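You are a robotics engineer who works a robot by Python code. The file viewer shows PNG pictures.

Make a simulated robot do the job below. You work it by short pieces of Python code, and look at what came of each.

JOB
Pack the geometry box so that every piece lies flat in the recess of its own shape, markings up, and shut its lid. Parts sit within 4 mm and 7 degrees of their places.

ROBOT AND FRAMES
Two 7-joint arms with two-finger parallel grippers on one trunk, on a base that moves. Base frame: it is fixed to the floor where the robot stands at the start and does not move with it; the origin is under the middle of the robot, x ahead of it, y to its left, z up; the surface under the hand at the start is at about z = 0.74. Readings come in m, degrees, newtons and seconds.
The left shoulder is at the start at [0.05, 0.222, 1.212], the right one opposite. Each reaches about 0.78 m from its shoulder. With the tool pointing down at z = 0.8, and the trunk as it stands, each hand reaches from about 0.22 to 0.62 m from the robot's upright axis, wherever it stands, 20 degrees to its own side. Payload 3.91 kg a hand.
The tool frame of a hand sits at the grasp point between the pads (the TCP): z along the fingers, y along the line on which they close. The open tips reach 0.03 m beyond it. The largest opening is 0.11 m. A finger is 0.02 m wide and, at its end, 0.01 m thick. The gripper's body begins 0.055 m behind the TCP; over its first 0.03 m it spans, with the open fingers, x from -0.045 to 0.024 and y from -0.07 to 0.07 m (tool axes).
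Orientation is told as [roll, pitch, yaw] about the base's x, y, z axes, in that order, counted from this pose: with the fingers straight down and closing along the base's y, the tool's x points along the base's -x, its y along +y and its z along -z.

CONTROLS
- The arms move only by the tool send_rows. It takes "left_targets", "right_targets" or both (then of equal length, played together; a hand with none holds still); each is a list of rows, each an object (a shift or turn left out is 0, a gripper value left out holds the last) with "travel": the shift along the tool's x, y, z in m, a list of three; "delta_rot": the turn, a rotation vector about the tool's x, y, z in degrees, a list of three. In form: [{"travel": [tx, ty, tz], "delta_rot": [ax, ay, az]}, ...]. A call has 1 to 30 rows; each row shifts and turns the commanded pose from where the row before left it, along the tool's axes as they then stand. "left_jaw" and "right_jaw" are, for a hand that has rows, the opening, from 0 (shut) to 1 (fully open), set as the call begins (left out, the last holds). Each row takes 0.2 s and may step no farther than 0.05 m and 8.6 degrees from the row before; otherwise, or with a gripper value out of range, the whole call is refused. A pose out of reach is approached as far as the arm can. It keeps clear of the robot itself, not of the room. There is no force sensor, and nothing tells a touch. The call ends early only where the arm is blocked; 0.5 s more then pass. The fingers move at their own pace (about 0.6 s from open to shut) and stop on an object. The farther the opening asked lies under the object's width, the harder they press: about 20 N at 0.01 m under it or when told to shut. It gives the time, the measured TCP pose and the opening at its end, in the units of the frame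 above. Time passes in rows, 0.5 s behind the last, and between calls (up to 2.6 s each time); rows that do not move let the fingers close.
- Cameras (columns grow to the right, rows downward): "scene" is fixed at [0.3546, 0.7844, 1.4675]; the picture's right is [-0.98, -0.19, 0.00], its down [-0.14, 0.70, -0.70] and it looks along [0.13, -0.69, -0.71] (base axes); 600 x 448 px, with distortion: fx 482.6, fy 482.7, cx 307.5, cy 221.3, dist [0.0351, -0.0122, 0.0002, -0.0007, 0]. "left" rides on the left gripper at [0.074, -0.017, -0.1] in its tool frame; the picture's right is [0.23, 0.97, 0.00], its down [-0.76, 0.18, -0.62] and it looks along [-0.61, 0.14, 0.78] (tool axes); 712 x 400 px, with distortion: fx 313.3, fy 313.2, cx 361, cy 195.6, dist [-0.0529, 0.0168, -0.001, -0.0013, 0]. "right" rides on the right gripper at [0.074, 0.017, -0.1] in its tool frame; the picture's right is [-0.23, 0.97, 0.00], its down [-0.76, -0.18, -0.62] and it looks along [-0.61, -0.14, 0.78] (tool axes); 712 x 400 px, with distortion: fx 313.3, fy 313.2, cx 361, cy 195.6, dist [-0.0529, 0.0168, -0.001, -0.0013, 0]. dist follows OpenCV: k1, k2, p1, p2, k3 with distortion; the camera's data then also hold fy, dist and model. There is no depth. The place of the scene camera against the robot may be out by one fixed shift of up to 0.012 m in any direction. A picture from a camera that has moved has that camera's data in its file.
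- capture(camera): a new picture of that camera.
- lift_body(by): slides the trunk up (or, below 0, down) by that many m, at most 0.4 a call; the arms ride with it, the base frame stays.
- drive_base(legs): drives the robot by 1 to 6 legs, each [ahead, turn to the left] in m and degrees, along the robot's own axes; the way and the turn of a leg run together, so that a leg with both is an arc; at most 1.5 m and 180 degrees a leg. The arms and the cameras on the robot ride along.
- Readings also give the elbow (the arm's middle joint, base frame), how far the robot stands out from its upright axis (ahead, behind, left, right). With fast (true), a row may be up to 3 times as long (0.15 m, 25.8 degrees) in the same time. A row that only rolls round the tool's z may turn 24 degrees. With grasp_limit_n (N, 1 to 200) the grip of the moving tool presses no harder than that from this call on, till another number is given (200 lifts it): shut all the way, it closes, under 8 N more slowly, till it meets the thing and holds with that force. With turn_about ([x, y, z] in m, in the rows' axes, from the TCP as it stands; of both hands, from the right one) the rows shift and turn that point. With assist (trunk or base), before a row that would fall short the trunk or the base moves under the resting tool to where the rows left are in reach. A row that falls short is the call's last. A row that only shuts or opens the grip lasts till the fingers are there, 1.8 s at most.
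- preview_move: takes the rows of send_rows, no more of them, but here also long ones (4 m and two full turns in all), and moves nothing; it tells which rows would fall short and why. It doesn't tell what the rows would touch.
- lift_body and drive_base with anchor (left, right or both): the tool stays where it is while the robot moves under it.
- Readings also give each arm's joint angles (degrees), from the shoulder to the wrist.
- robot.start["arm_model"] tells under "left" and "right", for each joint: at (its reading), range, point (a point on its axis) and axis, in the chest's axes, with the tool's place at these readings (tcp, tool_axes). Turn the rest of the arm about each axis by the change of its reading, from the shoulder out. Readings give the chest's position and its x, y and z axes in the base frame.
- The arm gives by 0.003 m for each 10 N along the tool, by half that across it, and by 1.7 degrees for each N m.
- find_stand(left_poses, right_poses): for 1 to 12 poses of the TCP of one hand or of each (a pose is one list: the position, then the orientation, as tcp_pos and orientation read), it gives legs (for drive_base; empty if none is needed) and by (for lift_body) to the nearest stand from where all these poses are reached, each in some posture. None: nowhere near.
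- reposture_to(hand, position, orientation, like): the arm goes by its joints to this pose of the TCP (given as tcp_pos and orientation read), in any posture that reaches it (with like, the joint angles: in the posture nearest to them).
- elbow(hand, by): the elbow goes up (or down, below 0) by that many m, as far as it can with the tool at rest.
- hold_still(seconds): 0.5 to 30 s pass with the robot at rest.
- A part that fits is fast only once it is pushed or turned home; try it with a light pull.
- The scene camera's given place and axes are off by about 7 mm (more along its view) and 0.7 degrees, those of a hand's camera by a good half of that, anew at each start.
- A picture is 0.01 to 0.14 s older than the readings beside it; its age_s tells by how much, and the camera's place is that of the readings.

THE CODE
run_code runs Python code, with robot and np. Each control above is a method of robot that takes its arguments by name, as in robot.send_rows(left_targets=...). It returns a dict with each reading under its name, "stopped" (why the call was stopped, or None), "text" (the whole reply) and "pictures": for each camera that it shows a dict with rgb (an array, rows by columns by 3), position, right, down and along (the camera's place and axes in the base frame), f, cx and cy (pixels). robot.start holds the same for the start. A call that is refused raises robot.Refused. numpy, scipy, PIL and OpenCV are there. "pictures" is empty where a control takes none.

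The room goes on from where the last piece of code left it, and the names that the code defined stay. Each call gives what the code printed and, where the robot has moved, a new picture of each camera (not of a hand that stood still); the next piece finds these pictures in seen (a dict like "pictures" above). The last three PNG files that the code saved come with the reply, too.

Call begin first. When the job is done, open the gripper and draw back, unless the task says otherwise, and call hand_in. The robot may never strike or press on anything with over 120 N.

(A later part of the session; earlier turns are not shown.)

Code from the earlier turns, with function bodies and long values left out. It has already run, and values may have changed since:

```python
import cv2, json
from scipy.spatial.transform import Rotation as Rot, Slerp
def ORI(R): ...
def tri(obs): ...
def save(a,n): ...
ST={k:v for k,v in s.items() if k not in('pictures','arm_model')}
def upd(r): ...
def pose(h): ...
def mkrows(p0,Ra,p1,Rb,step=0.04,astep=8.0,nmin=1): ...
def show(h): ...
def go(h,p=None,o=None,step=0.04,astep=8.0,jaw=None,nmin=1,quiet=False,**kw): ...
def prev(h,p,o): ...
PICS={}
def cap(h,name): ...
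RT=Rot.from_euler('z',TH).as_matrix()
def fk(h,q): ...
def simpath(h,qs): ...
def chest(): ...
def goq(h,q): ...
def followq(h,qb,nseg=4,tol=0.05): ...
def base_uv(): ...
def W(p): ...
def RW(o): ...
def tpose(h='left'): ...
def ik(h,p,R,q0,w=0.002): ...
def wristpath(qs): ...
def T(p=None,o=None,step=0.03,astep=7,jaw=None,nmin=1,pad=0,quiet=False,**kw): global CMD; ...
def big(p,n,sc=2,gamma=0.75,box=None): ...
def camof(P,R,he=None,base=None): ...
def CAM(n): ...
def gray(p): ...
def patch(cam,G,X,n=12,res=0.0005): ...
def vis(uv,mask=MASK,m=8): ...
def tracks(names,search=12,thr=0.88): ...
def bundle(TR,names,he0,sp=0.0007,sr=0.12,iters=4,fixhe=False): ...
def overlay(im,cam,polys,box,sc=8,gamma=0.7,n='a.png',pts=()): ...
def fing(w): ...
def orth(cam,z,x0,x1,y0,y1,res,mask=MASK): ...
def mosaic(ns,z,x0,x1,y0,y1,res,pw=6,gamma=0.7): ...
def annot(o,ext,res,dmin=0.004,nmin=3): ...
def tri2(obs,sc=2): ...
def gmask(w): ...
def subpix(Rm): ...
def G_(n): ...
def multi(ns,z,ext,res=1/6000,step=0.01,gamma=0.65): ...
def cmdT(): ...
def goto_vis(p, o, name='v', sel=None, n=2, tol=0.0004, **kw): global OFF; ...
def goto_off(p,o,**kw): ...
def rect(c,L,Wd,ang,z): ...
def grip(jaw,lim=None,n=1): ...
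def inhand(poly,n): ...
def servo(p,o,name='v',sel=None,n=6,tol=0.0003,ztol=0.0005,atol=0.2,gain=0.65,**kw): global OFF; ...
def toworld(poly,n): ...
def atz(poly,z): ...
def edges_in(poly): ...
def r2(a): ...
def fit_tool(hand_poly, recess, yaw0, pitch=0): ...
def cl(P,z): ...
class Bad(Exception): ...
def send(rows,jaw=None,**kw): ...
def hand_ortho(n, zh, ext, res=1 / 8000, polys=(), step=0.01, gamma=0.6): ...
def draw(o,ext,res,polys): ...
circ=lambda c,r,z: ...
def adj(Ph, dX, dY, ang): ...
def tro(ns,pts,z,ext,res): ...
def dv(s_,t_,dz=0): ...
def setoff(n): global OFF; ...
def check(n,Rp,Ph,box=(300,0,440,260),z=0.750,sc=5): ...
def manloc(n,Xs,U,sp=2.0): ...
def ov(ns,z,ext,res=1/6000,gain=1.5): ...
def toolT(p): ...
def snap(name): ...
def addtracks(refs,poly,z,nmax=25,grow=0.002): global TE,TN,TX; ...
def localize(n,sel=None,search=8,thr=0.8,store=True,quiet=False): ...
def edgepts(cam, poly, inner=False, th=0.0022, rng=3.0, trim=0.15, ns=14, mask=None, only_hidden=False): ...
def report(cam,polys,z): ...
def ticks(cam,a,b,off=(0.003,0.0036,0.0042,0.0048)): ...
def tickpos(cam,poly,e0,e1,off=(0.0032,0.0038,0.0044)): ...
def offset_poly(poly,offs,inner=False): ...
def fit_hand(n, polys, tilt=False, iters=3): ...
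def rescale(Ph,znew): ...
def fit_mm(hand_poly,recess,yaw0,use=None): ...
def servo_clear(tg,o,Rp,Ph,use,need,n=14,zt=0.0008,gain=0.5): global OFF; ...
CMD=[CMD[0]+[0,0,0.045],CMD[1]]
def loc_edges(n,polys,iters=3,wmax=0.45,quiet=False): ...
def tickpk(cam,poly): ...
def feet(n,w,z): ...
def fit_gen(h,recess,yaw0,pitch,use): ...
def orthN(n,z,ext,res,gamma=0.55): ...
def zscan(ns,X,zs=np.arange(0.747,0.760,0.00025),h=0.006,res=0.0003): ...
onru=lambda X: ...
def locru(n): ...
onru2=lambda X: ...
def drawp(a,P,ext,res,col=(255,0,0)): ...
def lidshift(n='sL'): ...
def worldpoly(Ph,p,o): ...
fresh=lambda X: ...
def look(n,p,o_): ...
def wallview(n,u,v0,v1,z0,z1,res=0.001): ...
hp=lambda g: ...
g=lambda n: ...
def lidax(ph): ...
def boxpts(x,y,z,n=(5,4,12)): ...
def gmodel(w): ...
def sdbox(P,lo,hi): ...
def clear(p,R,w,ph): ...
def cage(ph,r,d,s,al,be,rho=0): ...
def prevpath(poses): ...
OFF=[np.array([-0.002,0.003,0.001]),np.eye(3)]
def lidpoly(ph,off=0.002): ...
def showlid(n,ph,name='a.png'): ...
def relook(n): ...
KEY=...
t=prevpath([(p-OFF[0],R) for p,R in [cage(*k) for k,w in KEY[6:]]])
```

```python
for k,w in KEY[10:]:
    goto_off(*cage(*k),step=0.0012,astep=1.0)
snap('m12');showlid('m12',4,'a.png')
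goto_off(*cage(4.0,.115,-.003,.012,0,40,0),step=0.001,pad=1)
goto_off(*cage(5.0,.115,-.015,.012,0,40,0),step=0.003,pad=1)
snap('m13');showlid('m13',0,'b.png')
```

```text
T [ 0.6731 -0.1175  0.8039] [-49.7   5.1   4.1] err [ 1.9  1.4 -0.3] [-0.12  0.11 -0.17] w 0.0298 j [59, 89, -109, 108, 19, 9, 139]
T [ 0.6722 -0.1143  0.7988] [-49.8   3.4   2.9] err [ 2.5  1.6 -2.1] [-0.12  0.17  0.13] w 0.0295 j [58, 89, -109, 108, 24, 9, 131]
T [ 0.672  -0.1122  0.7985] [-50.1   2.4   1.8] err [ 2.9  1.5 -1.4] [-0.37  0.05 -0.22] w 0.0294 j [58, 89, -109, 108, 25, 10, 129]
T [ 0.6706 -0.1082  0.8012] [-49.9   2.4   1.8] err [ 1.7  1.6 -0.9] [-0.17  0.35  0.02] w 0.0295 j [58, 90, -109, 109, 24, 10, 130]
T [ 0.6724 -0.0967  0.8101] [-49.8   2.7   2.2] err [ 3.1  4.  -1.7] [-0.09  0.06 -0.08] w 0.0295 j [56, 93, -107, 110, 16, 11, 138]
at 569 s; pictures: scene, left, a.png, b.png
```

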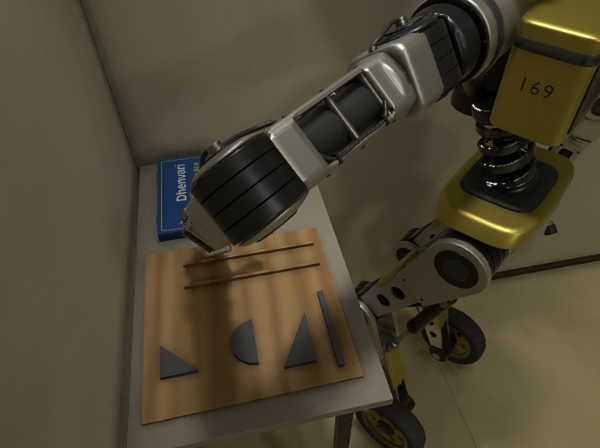

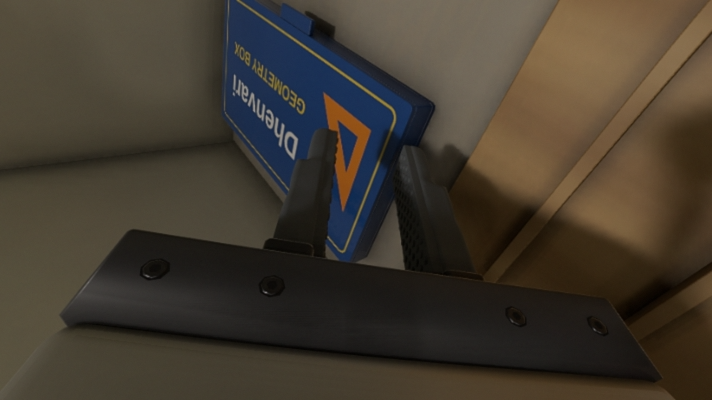

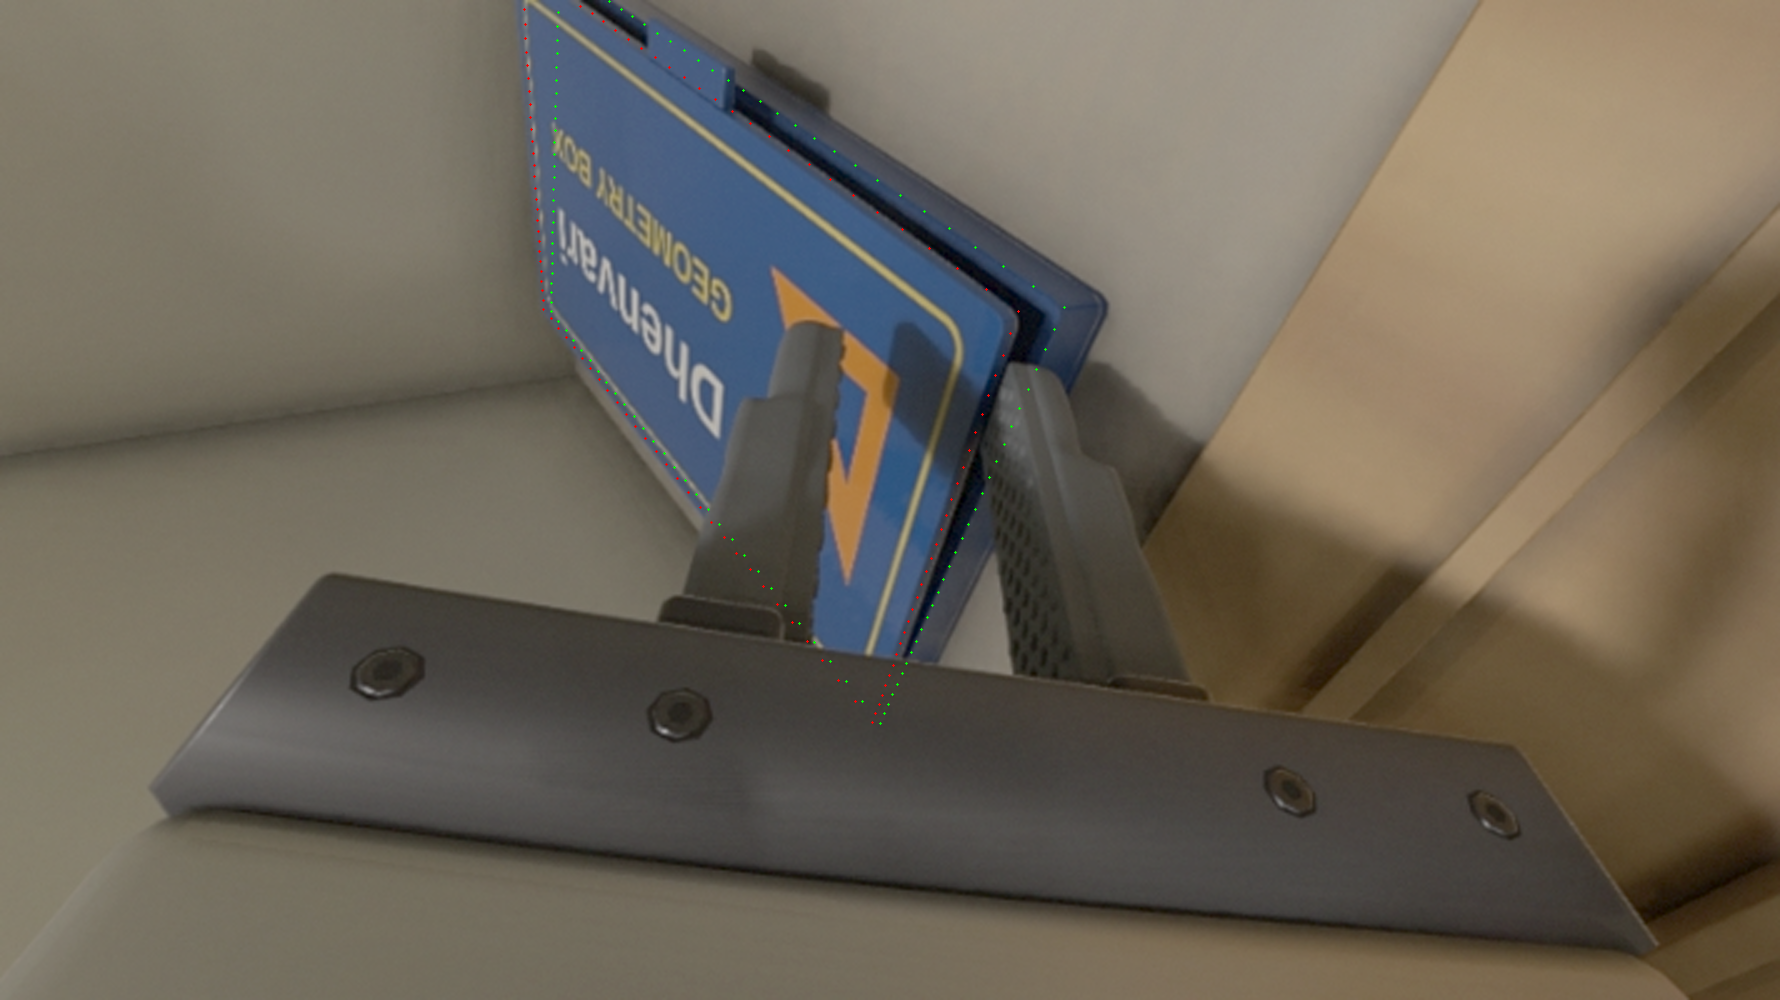

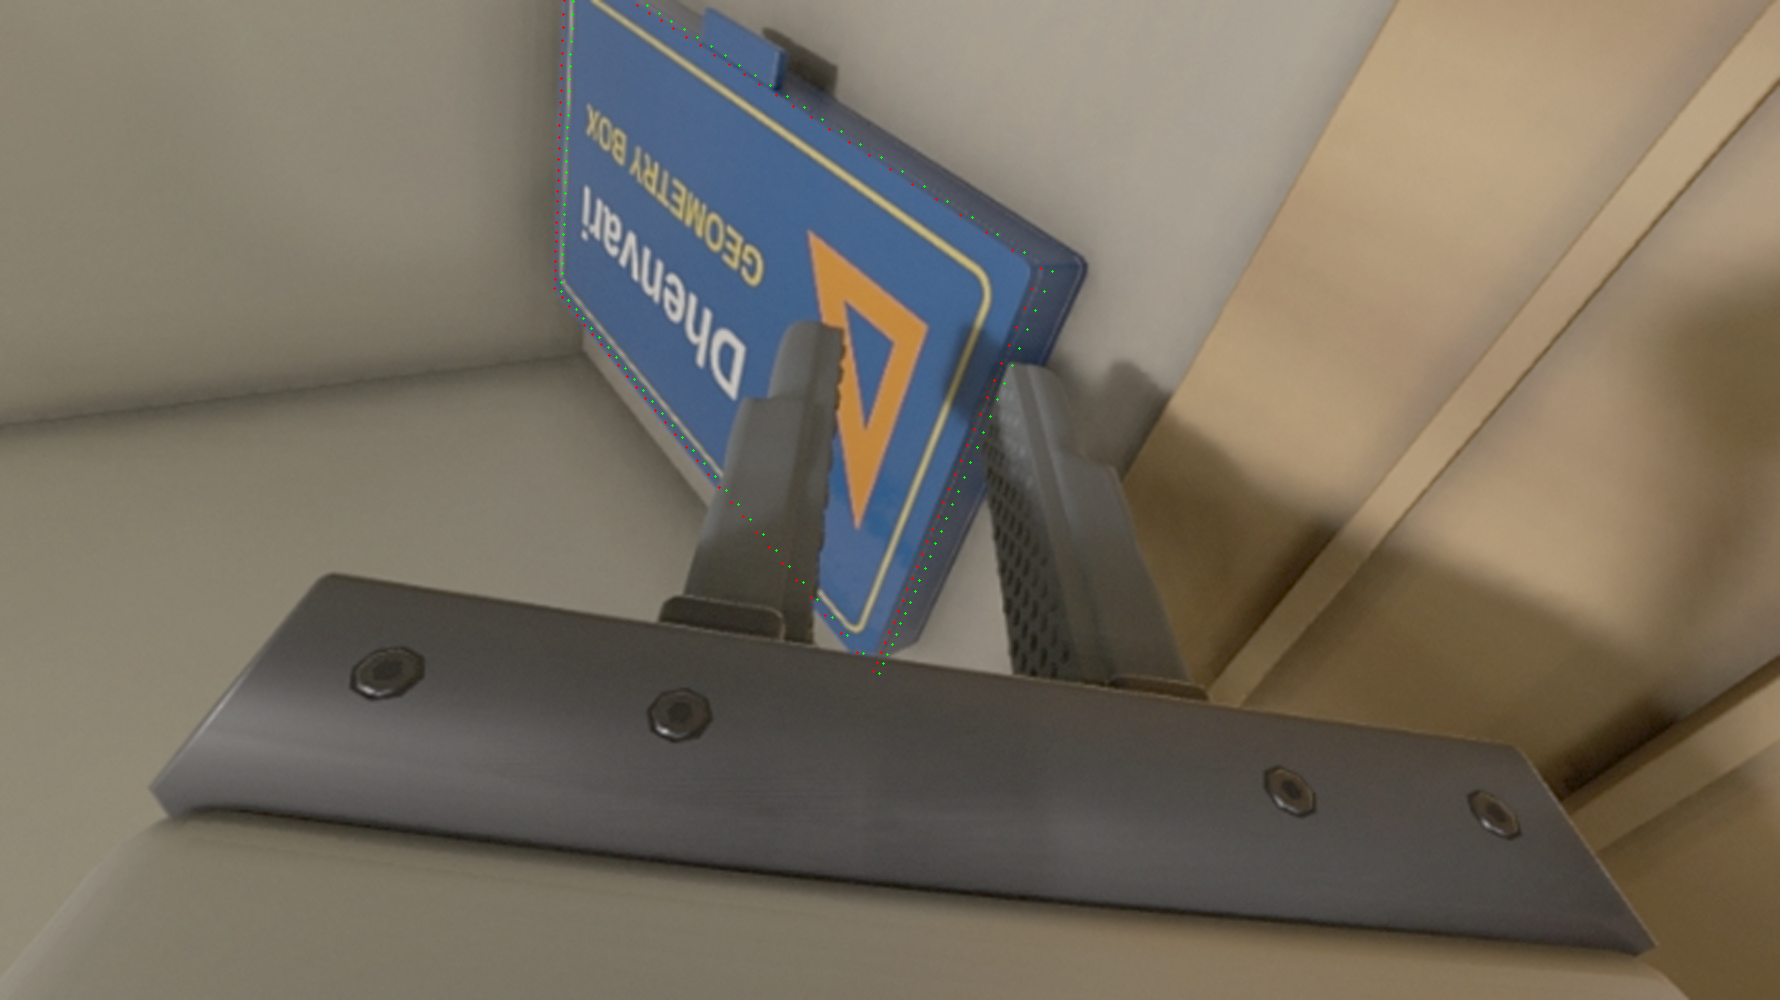

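```python
goto_off(*cage(8.0,.115,-.05,.012,0,40,0),step=0.012)
path=[([0.66,-0.09,0.85],[-25,0,0]),([0.64,-0.14,0.85],[0,0,0]),([0.60,-0.22,0.83],[0,-15,0]),([0.605,-0.245,0.80],[0,-28,0])]
t=prevpath(path);print(t)
if t.startswith('every'):
    for p,o_ in path: goto_off(p,o_,step=0.02,astep=4)
    grip(0.09/0.11,30,3);snap('n0')
    save(cv2.resize((255*(PICS['n0']['rgb'][:260,80:680]/255.)**0.55).astype(np.uint8),None,fx=3,fy=3,interpolation=cv2.INTER_CUBIC),'a.png')
```

```text
T [ 0.6726 -0.0716  0.8402] [-49.6   4.5   3.5] err [ 2.   2.2 -0. ] [ 0.02  0.1  -0.28] w 0.0295 j [49, 100, -99, 114, 5, 14, 151]
left hand would fall short: row 3, 4 (row 3: joint 1, 2 at its end (1 is at the shoulder); short by 0.015 m and 2.0 degrees; another posture of the arm reaches the last pose; with assist the robot looks for a place from which the rows are in reach)
at 570 s; pictures: scene, left
```

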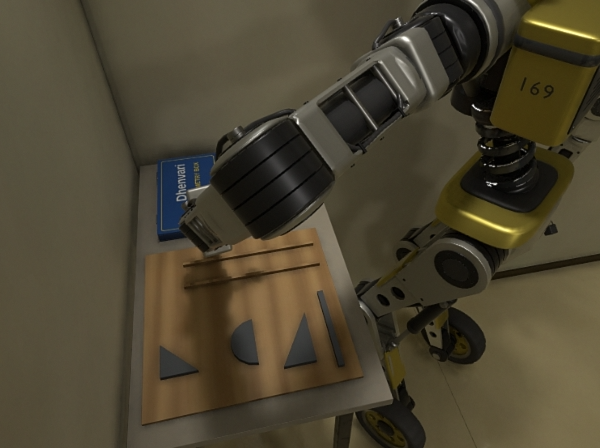

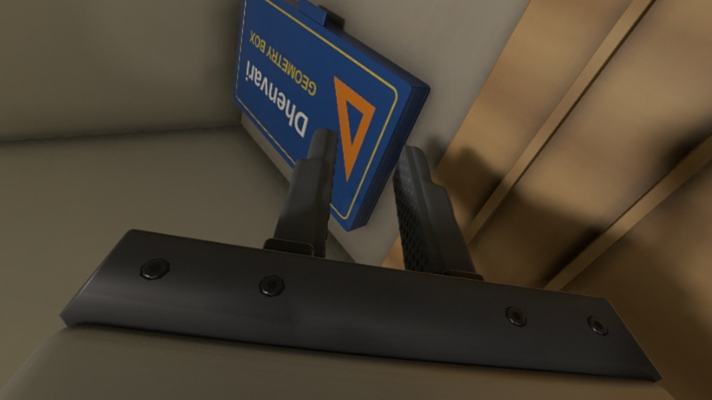

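```python
print(prevpath(path[:2]))
goto_off([0.665,-0.08,0.855],[-35,0,0],step=0.02,astep=3)
goto_off([0.66,-0.09,0.855],[-20,0,0],step=0.02,astep=3)
goto_off([0.66,-0.11,0.85],[0,0,0],step=0.02,astep=3);print(RT.T@np.array(ST['left_elbow']))
for pth in [[([0.62,-0.2,0.83],[0,-10,0]),([0.615,-0.245,0.80],[0,-25,0])],[([0.63,-0.2,0.82],[0,0,0]),([0.62,-0.245,0.795],[0,0,0])],[([0.66,-0.2,0.83],[0,0,0]),([0.662,-0.245,0.79],[0,0,0])]]:
    print(prevpath(pth))
```

```text
every row is in reach
T [ 0.6688 -0.0823  0.8558] [-34.8  -0.1  -0.2] err [ 2.5  1.5 -0.6] [-0.03  0.19 -0.  ] w 0.0295 j [-14, 112, -37, 121, -7, 4, 173]
T [ 0.663  -0.0925  0.8573] [-19.6  -0.2  -0.1] err [1.7 1.4 0.9] [0.17 0.09 0.1 ] w 0.0295 j [-37, 134, -19, 122, 12, 0, 173]
clock: 574.2
left_tcp_pos: [0.6486, 0.1721, 0.8539]
left_orientation: [-11.6, -0.2, 23.2]
left_grip_width: 0.0295
left_joint angles: [-44.6, 146.8, -16.6, 120.9, 22.7, 3.0, 173.6]
left_elbow: [0.5758, 0.2512, 1.3176]
left hand out of reach, approached as far as the arm can: row 4 (row 4: joint 2, 7 at its end (1 is at the shoulder); short by 0.004 m and 3.0 degrees)
right_tcp_pos: [-0.0195, -0.2331, 0.4451]
right_orientation: [-0.1, 0.3, -28.7]
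right_grip_width: 0.0001
right_joint angles: [-35.7, 21.5, -21.0, 53.5, 17.3, -13.6, 12.3]
right_elbow: [-0.0626, -0.2115, 0.9191]
left joints allow a turn about the tool's z of: [360.0, -20.0]
trunk travel left (down, up): [-0.401, 0.082]
robot x, y, heading: [0.1799, 0.0225, -29.4]
stands out: [0.386, 0.293, 0.455, 0.39]
chest position: [0.1806, 0.0234, 1.1573]
chest axes: [[0.8746, -0.4848, 0.0001], [0.4848, 0.8746, -0.0002], [0.0, 0.0002, 1.0]]
Traceback (most recent call last):
  File "code146", line 4, in <module>
    goto_off([0.66,-0.11,0.85],[0,0,0],step=0.02,astep=3);print(RT.T@np.array(ST['left_elbow']))
    ~~~~~~~~^^^^^^^^^^^^^^^^^^^^^^^^^^^^^^^^^^^^^^^^^^^^^
  File "code39", line 17, in goto_off
    return T(np.array(p,float)-OFF[0],OFF[1].T@Rg,**kw)
  File "code27", line 23, in T
    r=send(rows,jaw,**kw)
  File "code52", line 6, in send
    if r.get('bad'): raise Bad('move fell short or was stopped')
                     ^^^^^^^^^^^^^^^^^^^^^^^^^^^^^^^^^^^^^^^^^^^
Bad: move fell short or was stopped
at 574 s; pictures: scene, left
```

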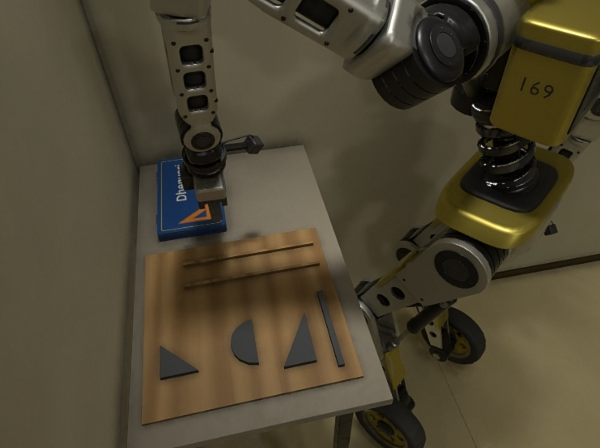

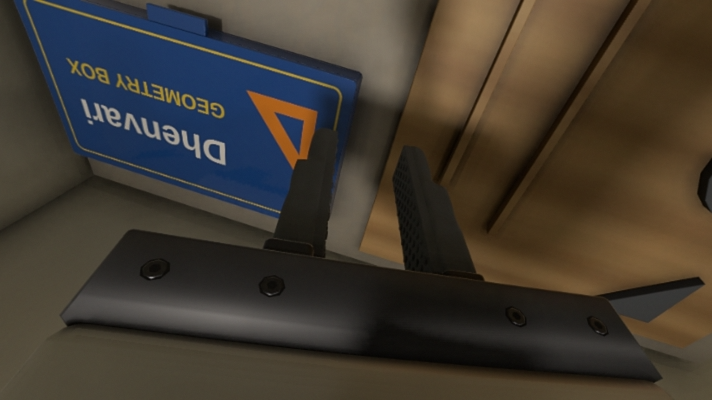

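```python
c=cmdT();print(c[0],ORI(c[1]))
for pth in [[([0.66,-0.11,0.855],[-14,0,-45])],[([0.66,-0.11,0.855],[-14,0,-45]),([0.66,-0.2,0.84],[0,0,-45])],[([0.66,-0.11,0.855],[-14,0,-45]),([0.66,-0.2,0.84],[0,0,-45]),([0.662,-0.245,0.79],[0,0,-45])]]:
    print(prevpath(pth))
R1=Rot.from_rotvec([0,0,np.radians(-50)]).as_matrix()
T(c[0]+[0,0,0.005],c[1]@Rot.from_rotvec([0,0,np.radians(50)]).as_matrix(),astep=6,pad=1)
r=robot.elbow(hand='left',by=-0.06);print(r['text'][:420])
```

```text
[ 0.6638 -0.0985  0.8539] [-11.6  -0.2  -0.1]
every row is in reach
left hand would fall short: row 2 (row 2: joint 2, 7 at its end (1 is at the shoulder); short by 0.069 m and 11.0 degrees; another posture of the arm reaches the last pose; with assist the robot looks for a place from which the rows are in reach)
left hand would fall short: row 2, 3 (row 2: joint 2, 7 at its end (1 is at the shoulder); short by 0.069 m and 11.0 degrees; another posture of the arm reaches the last pose; with assist the robot looks for a place from which the rows are in reach)
T [ 0.6639 -0.0987  0.8587] [ -7.4  -9.1 -50.1] err [ 0.1 -0.3 -0.2] [-0.11 -0.04 -0.57] w 0.0295 j [-43, 146, -16, 121, 0, 3, 145]
clock: 576.8
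left_tcp_pos: [0.6489, 0.1723, 0.8587]
left_orientation: [-7.4, -9.1, -26.5]
left_grip_width: 0.0295
left_joint angles: [-43.1, 146.0, -16.8, 121.2, 0.4, 3.5, 145.2]
left_elbow: [0.5728, 0.2547, 1.3238]
left hand out of reach, approached as far as the arm can: row 1
right_tcp_pos: [-0.0195, -0.2332, 0.445]
right_orientation: [-0.1, 0.3, -28.7]
right_grip_width: 0.0001
right_joint angles: [-35.7, 21.5, -2
at 577 s; pictures: scene, left
```

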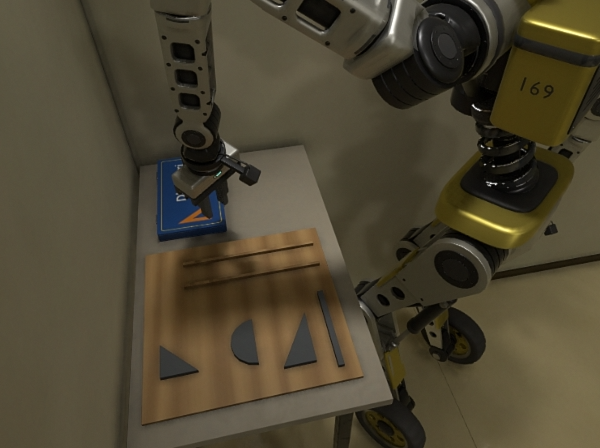

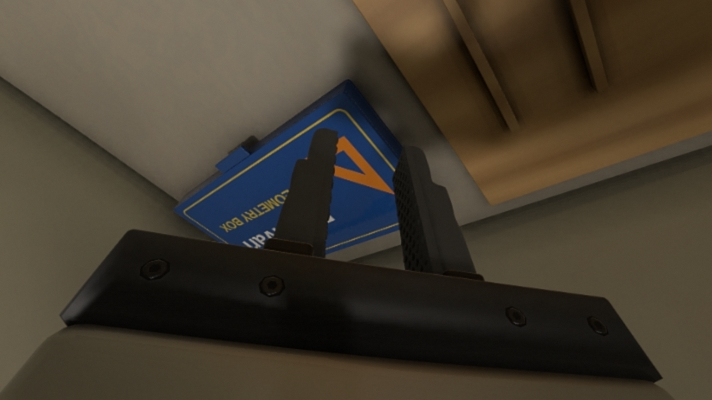

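```python
def resync():
    global CMD
    CMD=list(pose('left'))
c=cmdT();Rn=Rot.from_rotvec([0,np.radians(-25),0]).as_matrix()@c[1];print('tool z',Rn[:,2])
print(prevpath([(c[0]+[0.03,0,0.01],Rn)]))
T(c[0]+[0.03,0,0.01],Rn,astep=4,pad=1)
r=robot.elbow(hand='left',by=-0.06);print(r['text'][:330])
```

```text
tool z [ 0.4168 -0.2011 -0.8865]
every row is in reach
T [ 0.6944 -0.0996  0.8676] [ 13.5 -24.3 -55.8] err [ 0.7 -1.1 -1.3] [ 0.15 -0.11 -0.13] w 0.0295 j [-43, 138, -10, 129, 24, -34, 112]
clock: 579.8
left_tcp_pos: [0.6773, 0.1831, 0.8677]
left_orientation: [13.5, -24.3, -32.5]
left_grip_width: 0.0295
left_joint angles: [-39.2, 117.5, -2.6, 129.8, 37.2, -45.6, 83.7]
left_elbow: [0.5501, 0.3753, 1.2518]
right_tcp_pos: [-0.0202, -0.2325, 0.4443]
right_orientation: [-0.1, 0.3, -28.7]
right_grip_width: 0.0001
right_j
at 580 s; pictures: scene, left
```

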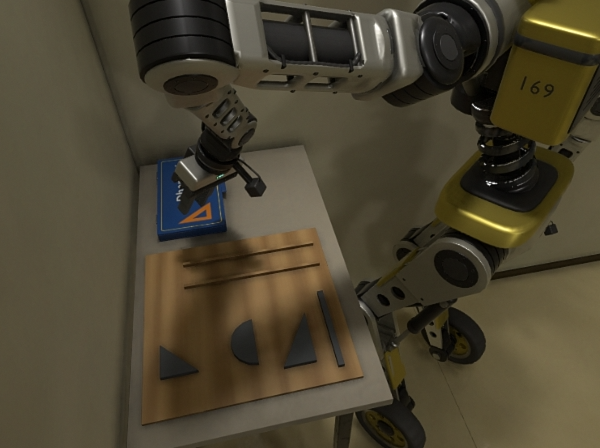

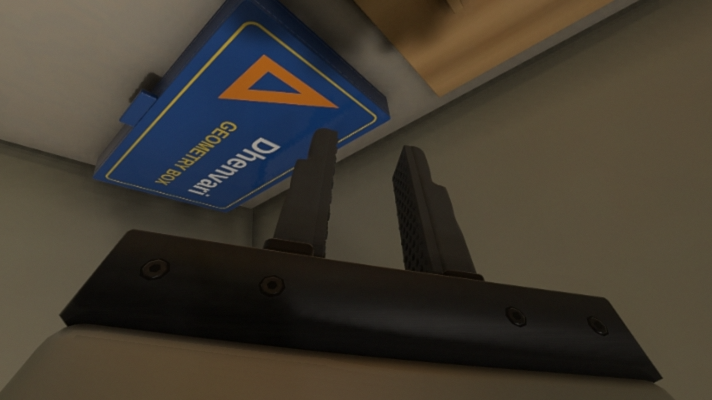

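```python
r=robot.elbow(hand='left',by=-0.07);print(r['left_joint angles'],RT.T@np.array(r['left_elbow']),r['left_tcp_pos'],r['stopped'])
path=[([0.66,-0.13,0.855],[0,-15,-20]),([0.63,-0.2,0.83],[0,-15,0]),([0.615,-0.245,0.80],[0,-25,0])]
T(nmin=1,pad=1)
t=prevpath(path);print(t)
if t.startswith('every'):
    OFF=[np.array([-0.002,0.002,0.001]),np.eye(3)]
    for p,o_ in path: goto_off(p,o_,step=0.02,astep=4);print(RT.T@np.array(ST['left_elbow']))
    grip(0.09/0.11,30,3);snap('n0')
    save(cv2.resize((255*(PICS['n0']['rgb'][:260,80:680]/255.)**0.55).astype(np.uint8),None,fx=3,fy=3,interpolation=cv2.INTER_CUBIC),'a.png')
```

```text
[-42.1, 100.6, 8.8, 129.9, 40.6, -56.7, 66.3] [0.645  0.1811 1.1881] [0.6771, 0.1828, 0.8679] None
T [ 0.6941 -0.0999  0.868 ] [ 13.4 -24.3 -55.8] err [ 0.3 -1.4 -0.9] [ 0.1  -0.03 -0.18] w 0.0295 j [-42, 100, 8, 129, 40, -56, 66]
left hand would fall short: row 3 (row 3: joint 1, 2 at its end (1 is at the shoulder); short by 0.053 m and 9.0 degrees; another posture of the arm reaches the last pose; with assist the robot looks for a place from which the rows are in reach)
at 581 s; pictures: scene
```

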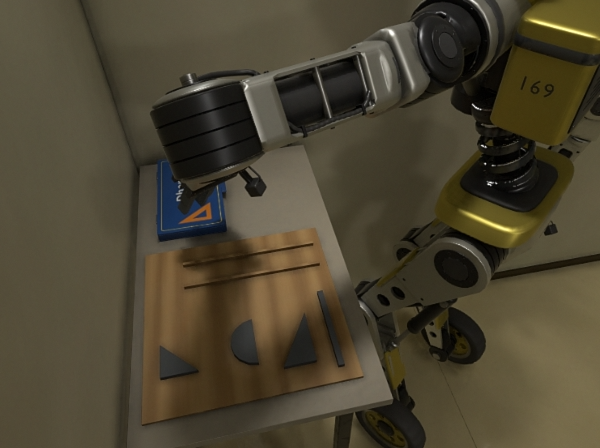

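```python
A=([0.66,-0.13,0.855],[0,-15,-20])
for pth in [[A,([0.62,-0.15,0.81],[0,-25,0])],[A,([0.61,-0.14,0.795],[0,-30,-15])],[A,([0.665,-0.245,0.83],[0,0,0]),([0.665,-0.245,0.788],[0,0,0])],[A,([0.665,-0.245,0.83],[0,0,-45]),([0.665,-0.245,0.788],[0,0,-45])],[A,([0.665,-0.21,0.83],[0,0,0]),([0.665,-0.21,0.788],[0,0,0])]]:
    print(pth[-1],prevpath(pth))
save(cv2.resize((255*(PICS['m13']['rgb'][0:180,270:450]/255.)**0.45).astype(np.uint8),None,fx=6,fy=6,interpolation=cv2.INTER_CUBIC),'a.png')
```

```text
([0.62, -0.15, 0.81], [0, -25, 0]) left hand would fall short: row 2 (row 2: joint 1, 2 at its end (1 is at the shoulder); short by 0.009 m and 3.0 degrees; another posture of the arm reaches the last pose; with assist the robot looks for a place from which the rows are in reach)
([0.61, -0.14, 0.795], [0, -30, -15]) left hand would fall short: row 2 (row 2: joint 1, 2 at its end (1 is at the shoulder); short by 0.022 m and 4.0 degrees; another posture of the arm reaches the last pose; with assist the robot looks for a place from which the rows are in reach)
([0.665, -0.245, 0.788], [0, 0, 0]) left hand would fall short: row 2, 3 (row 2: joint 1, 2 at its end (1 is at the shoulder); short by 0.011 m and 2.0 degrees; another posture of the arm reaches the last pose; with assist the robot looks for a place from which the rows are in reach)
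([0.665, -0.245, 0.788], [0, 0, -45]) left hand would fall short: row 2, 3 (row 2: joint 1, 2 at its end (1 is at the shoulder); short by 0.01 m and 2.0 degrees; another posture of the arm reaches the last pose; with assist the robot looks for a place from which the rows are in reach)
([0.665, -0.21, 0.788], [0, 0, 0]) left hand would fall short: row 3 (row 3: joint 1, 2 at its end (1 is at the shoulder); short by 0.027 m and 0.0 degrees; another posture of the arm reaches the last pose; with assist the robot looks for a place from which the rows are in reach)
at 581 s; pictures: scene, a.png
```

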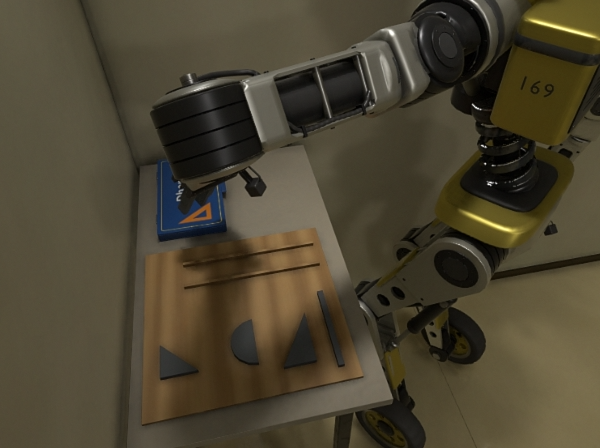

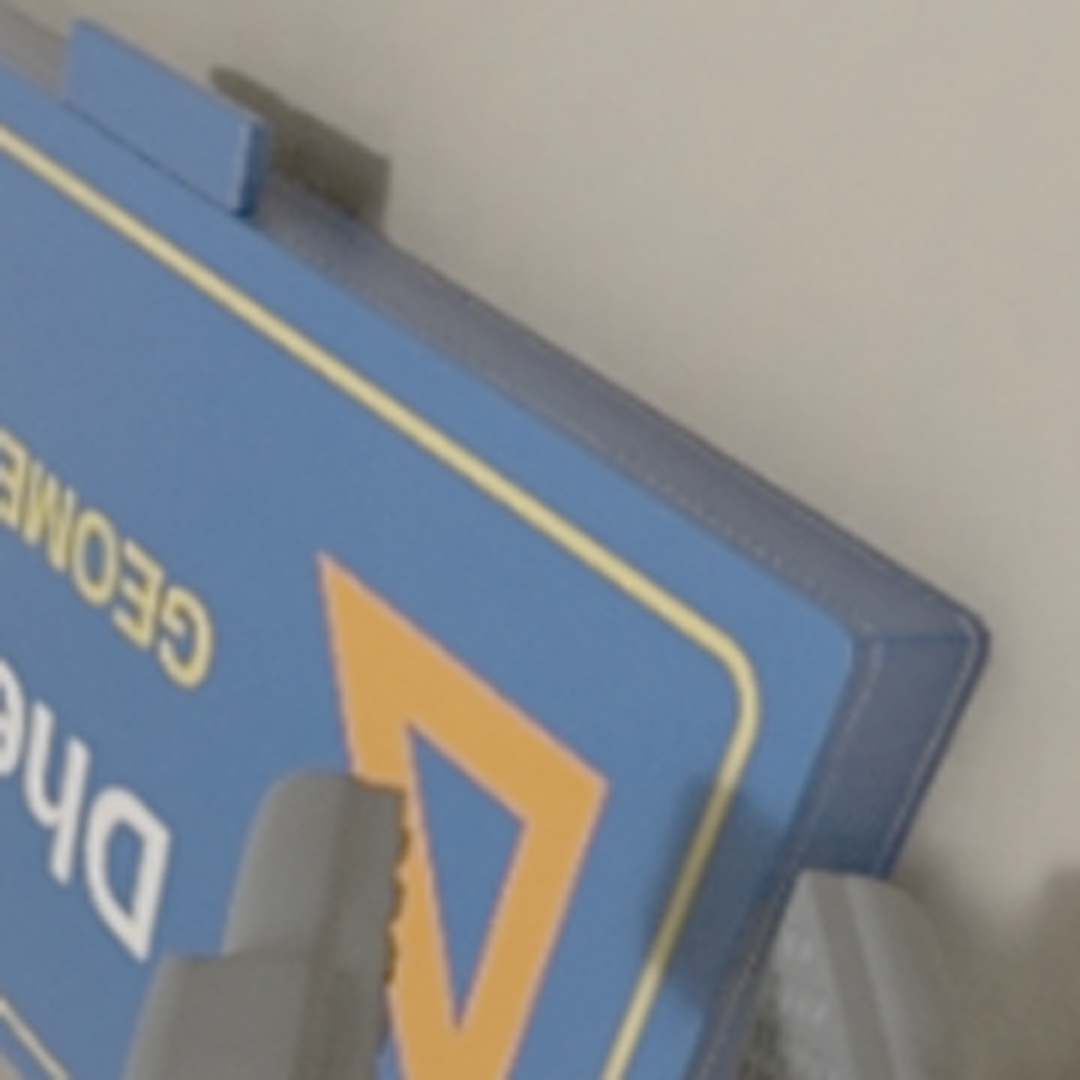

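```python
OFF=[np.zeros(3),np.eye(3)]
for p,o_ in [([0.68,-0.06,0.87],[0,-15,-30]),([0.66,0.0,0.86],[0,-10,-20]),([0.63,0.06,0.85],[0,-5,-20]),([0.60,0.10,0.84],[0,0,-20])]:
    t=prevpath([(p,o_)])
    if not t.startswith('every'):print(t);break
    T(p,o_,step=0.015,astep=4);print('   elbow',RT.T@np.array(ST['left_elbow']))
print(prevpath([([0.64,0.02,0.84],[0,0,-10]),([0.67,-0.08,0.84],[0,0,0]),([0.665,-0.245,0.83],[0,0,0]),([0.665,-0.245,0.788],[0,0,0])]))
```

```text
T [ 0.681  -0.0606  0.869 ] [  0.1 -15.1 -30. ] err [ 1.  -0.6 -1. ] [ 0.03 -0.13  0.03] w 0.0295 j [-38, 74, 20, 128, 56, -74, 56]
   elbow [0.592  0.2452 1.0933]
T [ 0.6612 -0.0007  0.8591] [ -0.3 -10.2 -20.2] err [ 1.2 -0.7 -0.9] [-0.35 -0.09 -0.25] w 0.0295 j [-48, 59, 35, 131, 55, -83, 53]
   elbow [0.5321 0.2825 1.0514]
T [0.6323 0.0595 0.8479] [  0.   -4.9 -20.5] err [ 2.3 -0.5 -2.1] [ 0.03  0.09 -0.5 ] w 0.0295 j [-51, 41, 43, 134, 54, -93, 36]
   elbow [0.448  0.3005 1.0103]
T [0.601  0.0994 0.8386] [  0.1  -0.3 -20.4] err [ 1.  -0.6 -1.4] [-0.01 -0.32 -0.4 ] w 0.0295 j [-56, 32, 48, 135, 54, -95, 28]
   elbow [0.3948 0.3054 1.0101]
every row is in reach
at 587 s; pictures: scene, left
```

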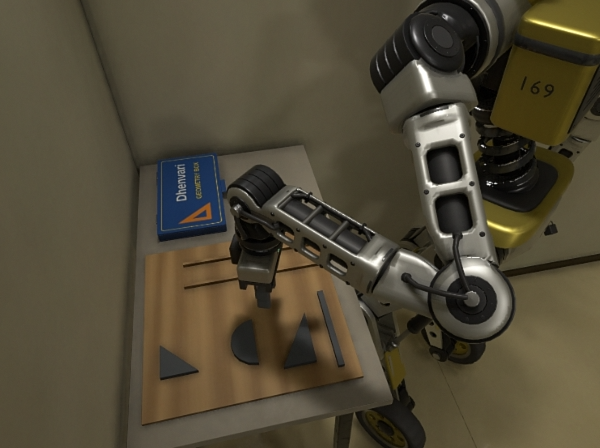

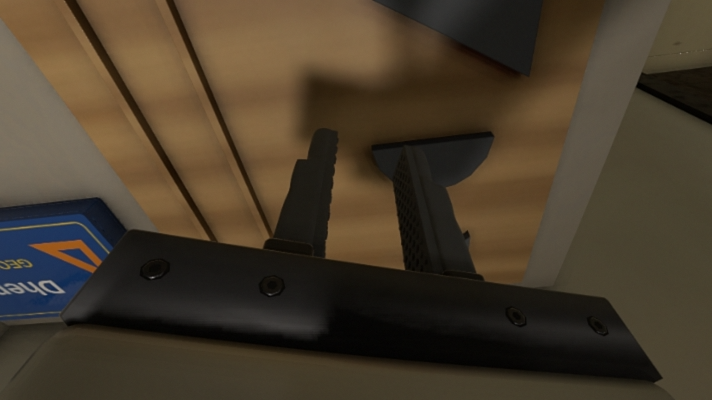

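```python
for p,o_ in [([0.64,0.02,0.84],[0,0,-10]),([0.67,-0.08,0.84],[0,0,0]),([0.67,-0.17,0.835],[0,0,0]),([0.67,-0.245,0.825],[0,0,0])]:
    T(p,o_,step=0.02,astep=4);print('   elbow',RT.T@np.array(ST['left_elbow']))
grip(0.0,20,3)
T([0.668,-0.247,0.803],[0,0,0],step=0.006,pad=2);snap('q0')
save(cv2.resize((255*(PICS['q0']['rgb']/255.)**0.6).astype(np.uint8),None,fx=2,fy=2,interpolation=cv2.INTER_CUBIC),'a.png')
```

```text
T [0.6414 0.0195 0.8402] [  0.1   0.1 -10.2] err [ 1.4 -0.5  0.2] [ 0.12  0.08 -0.2 ] w 0.0295 j [-37, 47, 30, 128, 55, -99, 52]
   elbow [0.4958 0.2634 0.9913]
T [ 0.6708 -0.0804  0.8398] [ 0.1  0.1 -0.5] err [ 0.8 -0.4 -0.2] [ 0.1  0.1 -0.5] w 0.0295 j [-3, 54, 0, 116, 55, -101, 73]
   elbow [0.5777 0.1893 0.9851]
T [ 0.6712 -0.1717  0.8333] [ 0.1  0.1 -0.5] err [ 1.2 -1.7 -1.7] [ 0.1  0.1 -0.5] w 0.0295 j [20, 47, -22, 105, 52, -103, 79]
   elbow [0.6056 0.1051 0.9692]
T [ 0.6694 -0.2475  0.8232] [-0.   0.1 -0.6] err [-0.6 -2.5 -1.8] [ 0.   0.1 -0.6] w 0.0295 j [32, 35, -30, 91, 45, -103, 78]
   elbow [0.6018 0.0261 0.9574]
grip w 0.0 t 593.9
T [ 0.6689 -0.2489  0.8008] [-0.   0.1 -0.6] err [ 0.9 -1.9 -2.2] [ 0.   0.1 -0.6] w 0.0 j [31, 34, -31, 89, 44, -100, 77]
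at 595 s; pictures: scene, left, a.png
```

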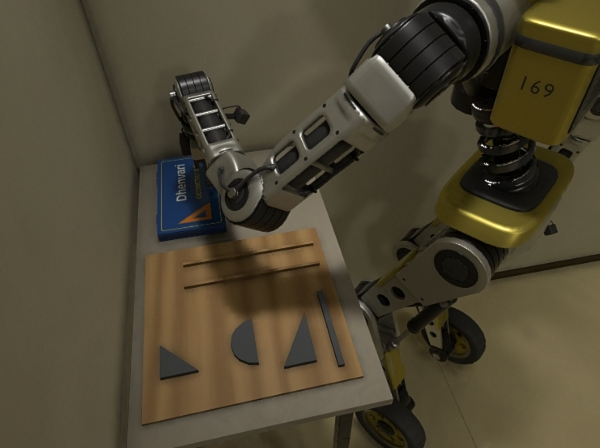

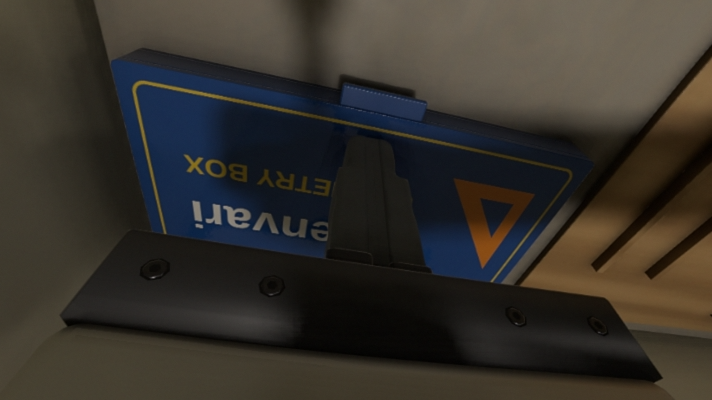

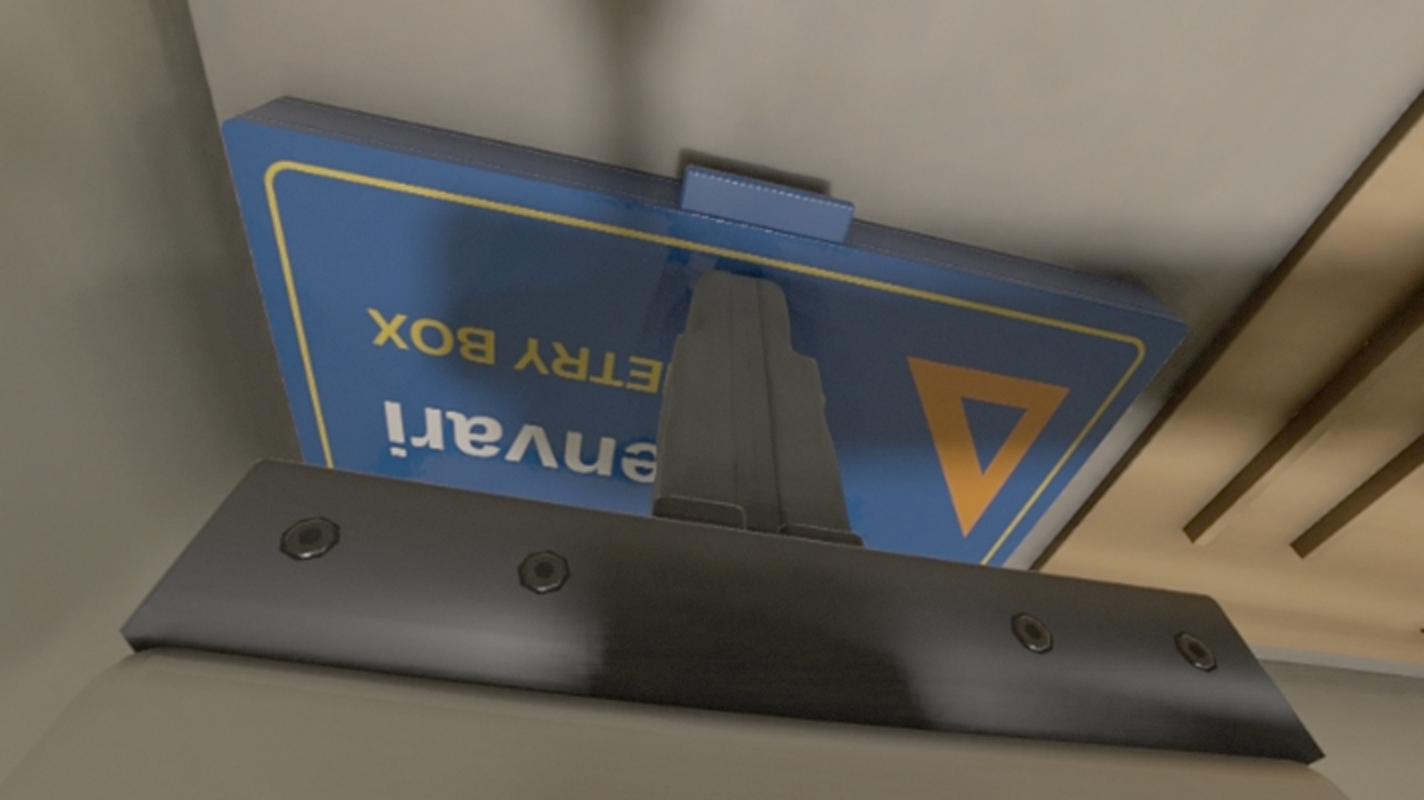

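```python
prevg=None
for z_ in [0.798,0.796,0.794,0.7925,0.791]:
    T([0.668,-0.247,z_],[0,0,0],step=0.0015,pad=1);snap('q1');g=cv2.cvtColor(PICS['q1']['rgb'],cv2.COLOR_RGB2GRAY).astype(np.float32)
    if prevg is not None:
        out=[]
        for (x0,y0,x1,y1) in [(170,145,260,240),(445,170,535,255)]:
            sp=subpix(cv2.matchTemplate(g[y0-8:y1+8,x0-8:x1+8],prevg[y0:y1,x0:x1],cv2.TM_CCOEFF_NORMED));out.append(np.round([sp[0]-8,sp[1]-8],2))
        print('   image shift',out)
    prevg=g
q1=PICS['q1']['rgb'].copy()
T([0.668,-0.247,0.803],[0,0,0],step=0.004,pad=2);snap('q2')
f=lambda im:cv2.resize((255*(im[30:190,90:620]/255.)**0.5).astype(np.uint8),None,fx=3,fy=3,interpolation=cv2.INTER_CUBIC)
save(np.vstack([f(PICS['q0']['rgb']),f(q1),f(PICS['q2']['rgb'])]),'a.png')
```

```text
T [ 0.6661 -0.2479  0.796 ] [ 0.   0.1 -0.5] err [-1.9 -0.9 -2. ] [ 0.   0.1 -0.5] w 0.0 j [31, 34, -31, 89, 43, -99, 77]
T [ 0.6679 -0.2476  0.7942] [-0.   0.1 -0.6] err [-0.1 -0.6 -1.8] [ 0.   0.1 -0.6] w 0.0 j [30, 34, -31, 88, 43, -99, 77]
   image shift [array([ 1.92, -0.8 ]), array([2.06, 1.04])]
T [ 0.667  -0.248   0.7933] [-0.   0.1 -0.6] err [-1.  -1.  -0.7] [ 0.   0.1 -0.6] w 0.0 j [30, 34, -32, 88, 43, -99, 77]
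   image shift [array([ 1.63, -1.3 ]), array([1.98, 1.26])]
T [ 0.6669 -0.2479  0.7916] [ 0.   0.1 -0.5] err [-1.1 -0.9 -0.9] [ 0.   0.1 -0.5] w 0.0 j [30, 34, -32, 88, 43, -99, 77]
   image shift [array([ 0.49, -0.46]), array([0.92, 0.28])]
T [ 0.6668 -0.2479  0.7916] [-0.1  0.1 -0.4] err [-1.2 -0.9  0.6] [-0.1  0.1 -0.4] w 0.0 j [30, 34, -32, 88, 43, -99, 77]
   image shift [array([-0.07,  0.06]), array([0.1 , 0.06])]
T [ 0.6669 -0.2489  0.8021] [-0.   0.2 -0.4] err [-1.1 -1.9 -0.9] [ 0.   0.2 -0.4] w 0.0 j [31, 34, -31, 89, 44, -100, 77]
at 600 s; pictures: scene, a.png
```

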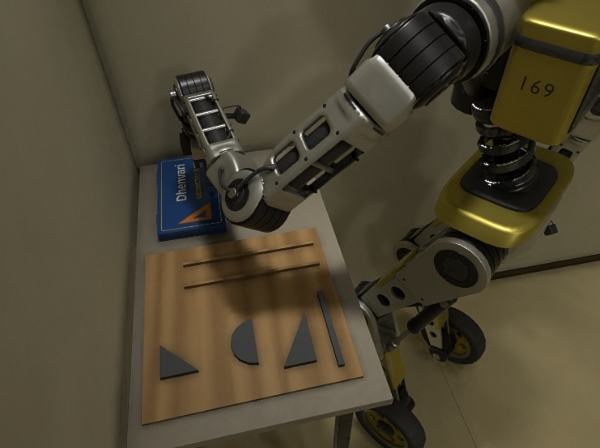

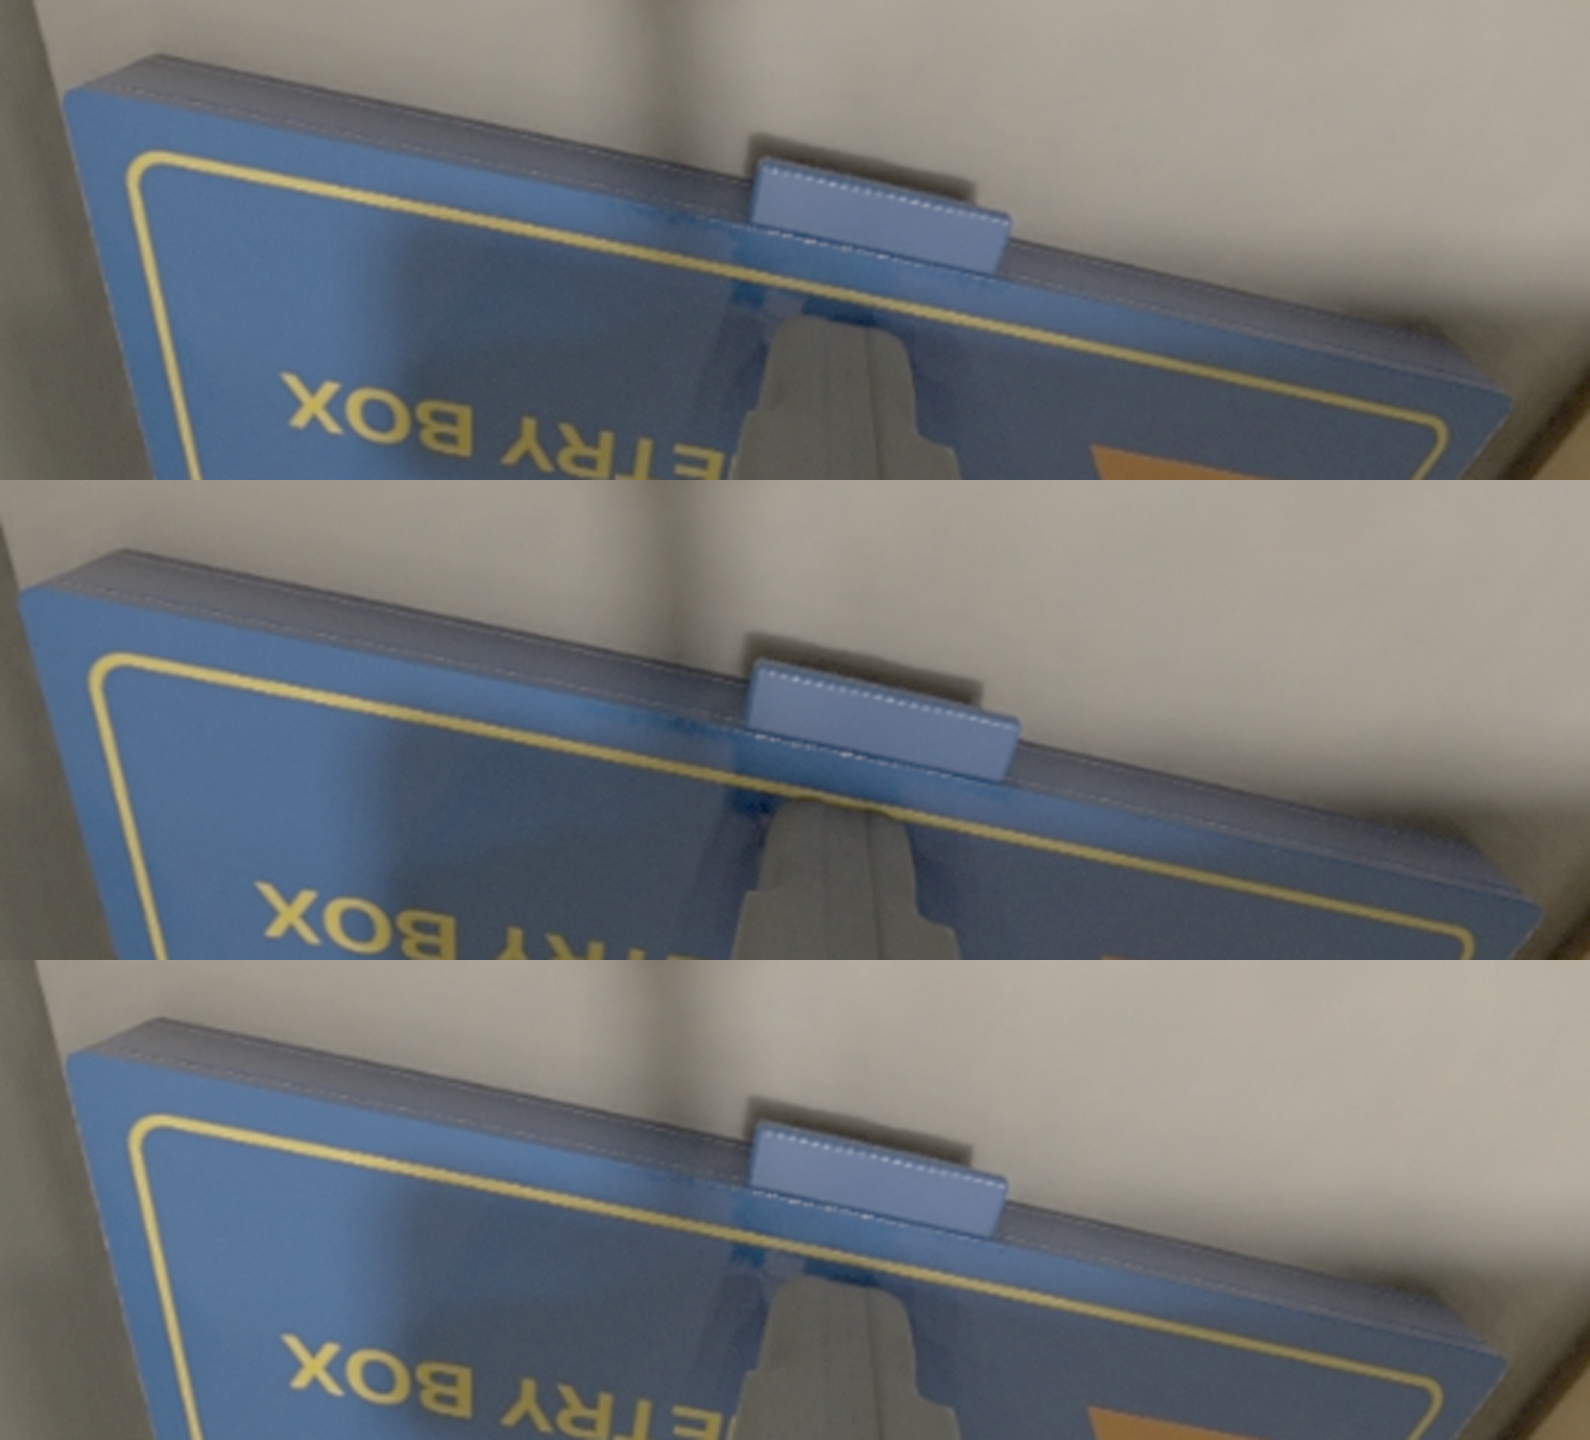

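```python
T([0.665,-0.24,0.84],[0,0,0],step=0.015)
grip(1.0,200,3)
t=prevpath([([0.64,-0.15,0.88],[0,0,0]),([0.60,-0.03,0.90],[0,0,0])]);print(t)
T([0.64,-0.15,0.88],[0,0,0],step=0.02)
if t.startswith('every'):T([0.60,-0.03,0.90],[0,0,0],step=0.02,pad=2)
robot.hold_still(seconds=2)
cap('scene','end')
save(cv2.resize((255*(PICS['end']['rgb'][100:448,90:420]/255.)**0.7).astype(np.uint8),None,fx=3,fy=3,interpolation=cv2.INTER_CUBIC),'a.png')
```

```text
T [ 0.6644 -0.2413  0.8387] [ 0.   0.1 -0.4] err [-0.6 -1.3 -1.3] [ 0.   0.1 -0.4] w 0.0 j [33, 37, -32, 95, 48, -105, 81]
grip w 0.1099 t 602.6
every row is in reach
T [ 0.6394 -0.1509  0.8786] [-0.1  0.  -0.4] err [-0.6 -0.9 -1.4] [-0.1  0.  -0.4] w 0.1099 j [23, 58, -27, 117, 63, -102, 90]
T [ 0.6022 -0.0316  0.8998] [-0.1  0.1 -0.4] err [ 2.2 -1.6 -0.2] [-0.1  0.1 -0.4] w 0.1099 j [0, 110, -29, 138, 82, -55, 97]
at 608 s; pictures: scene, left, a.png
```

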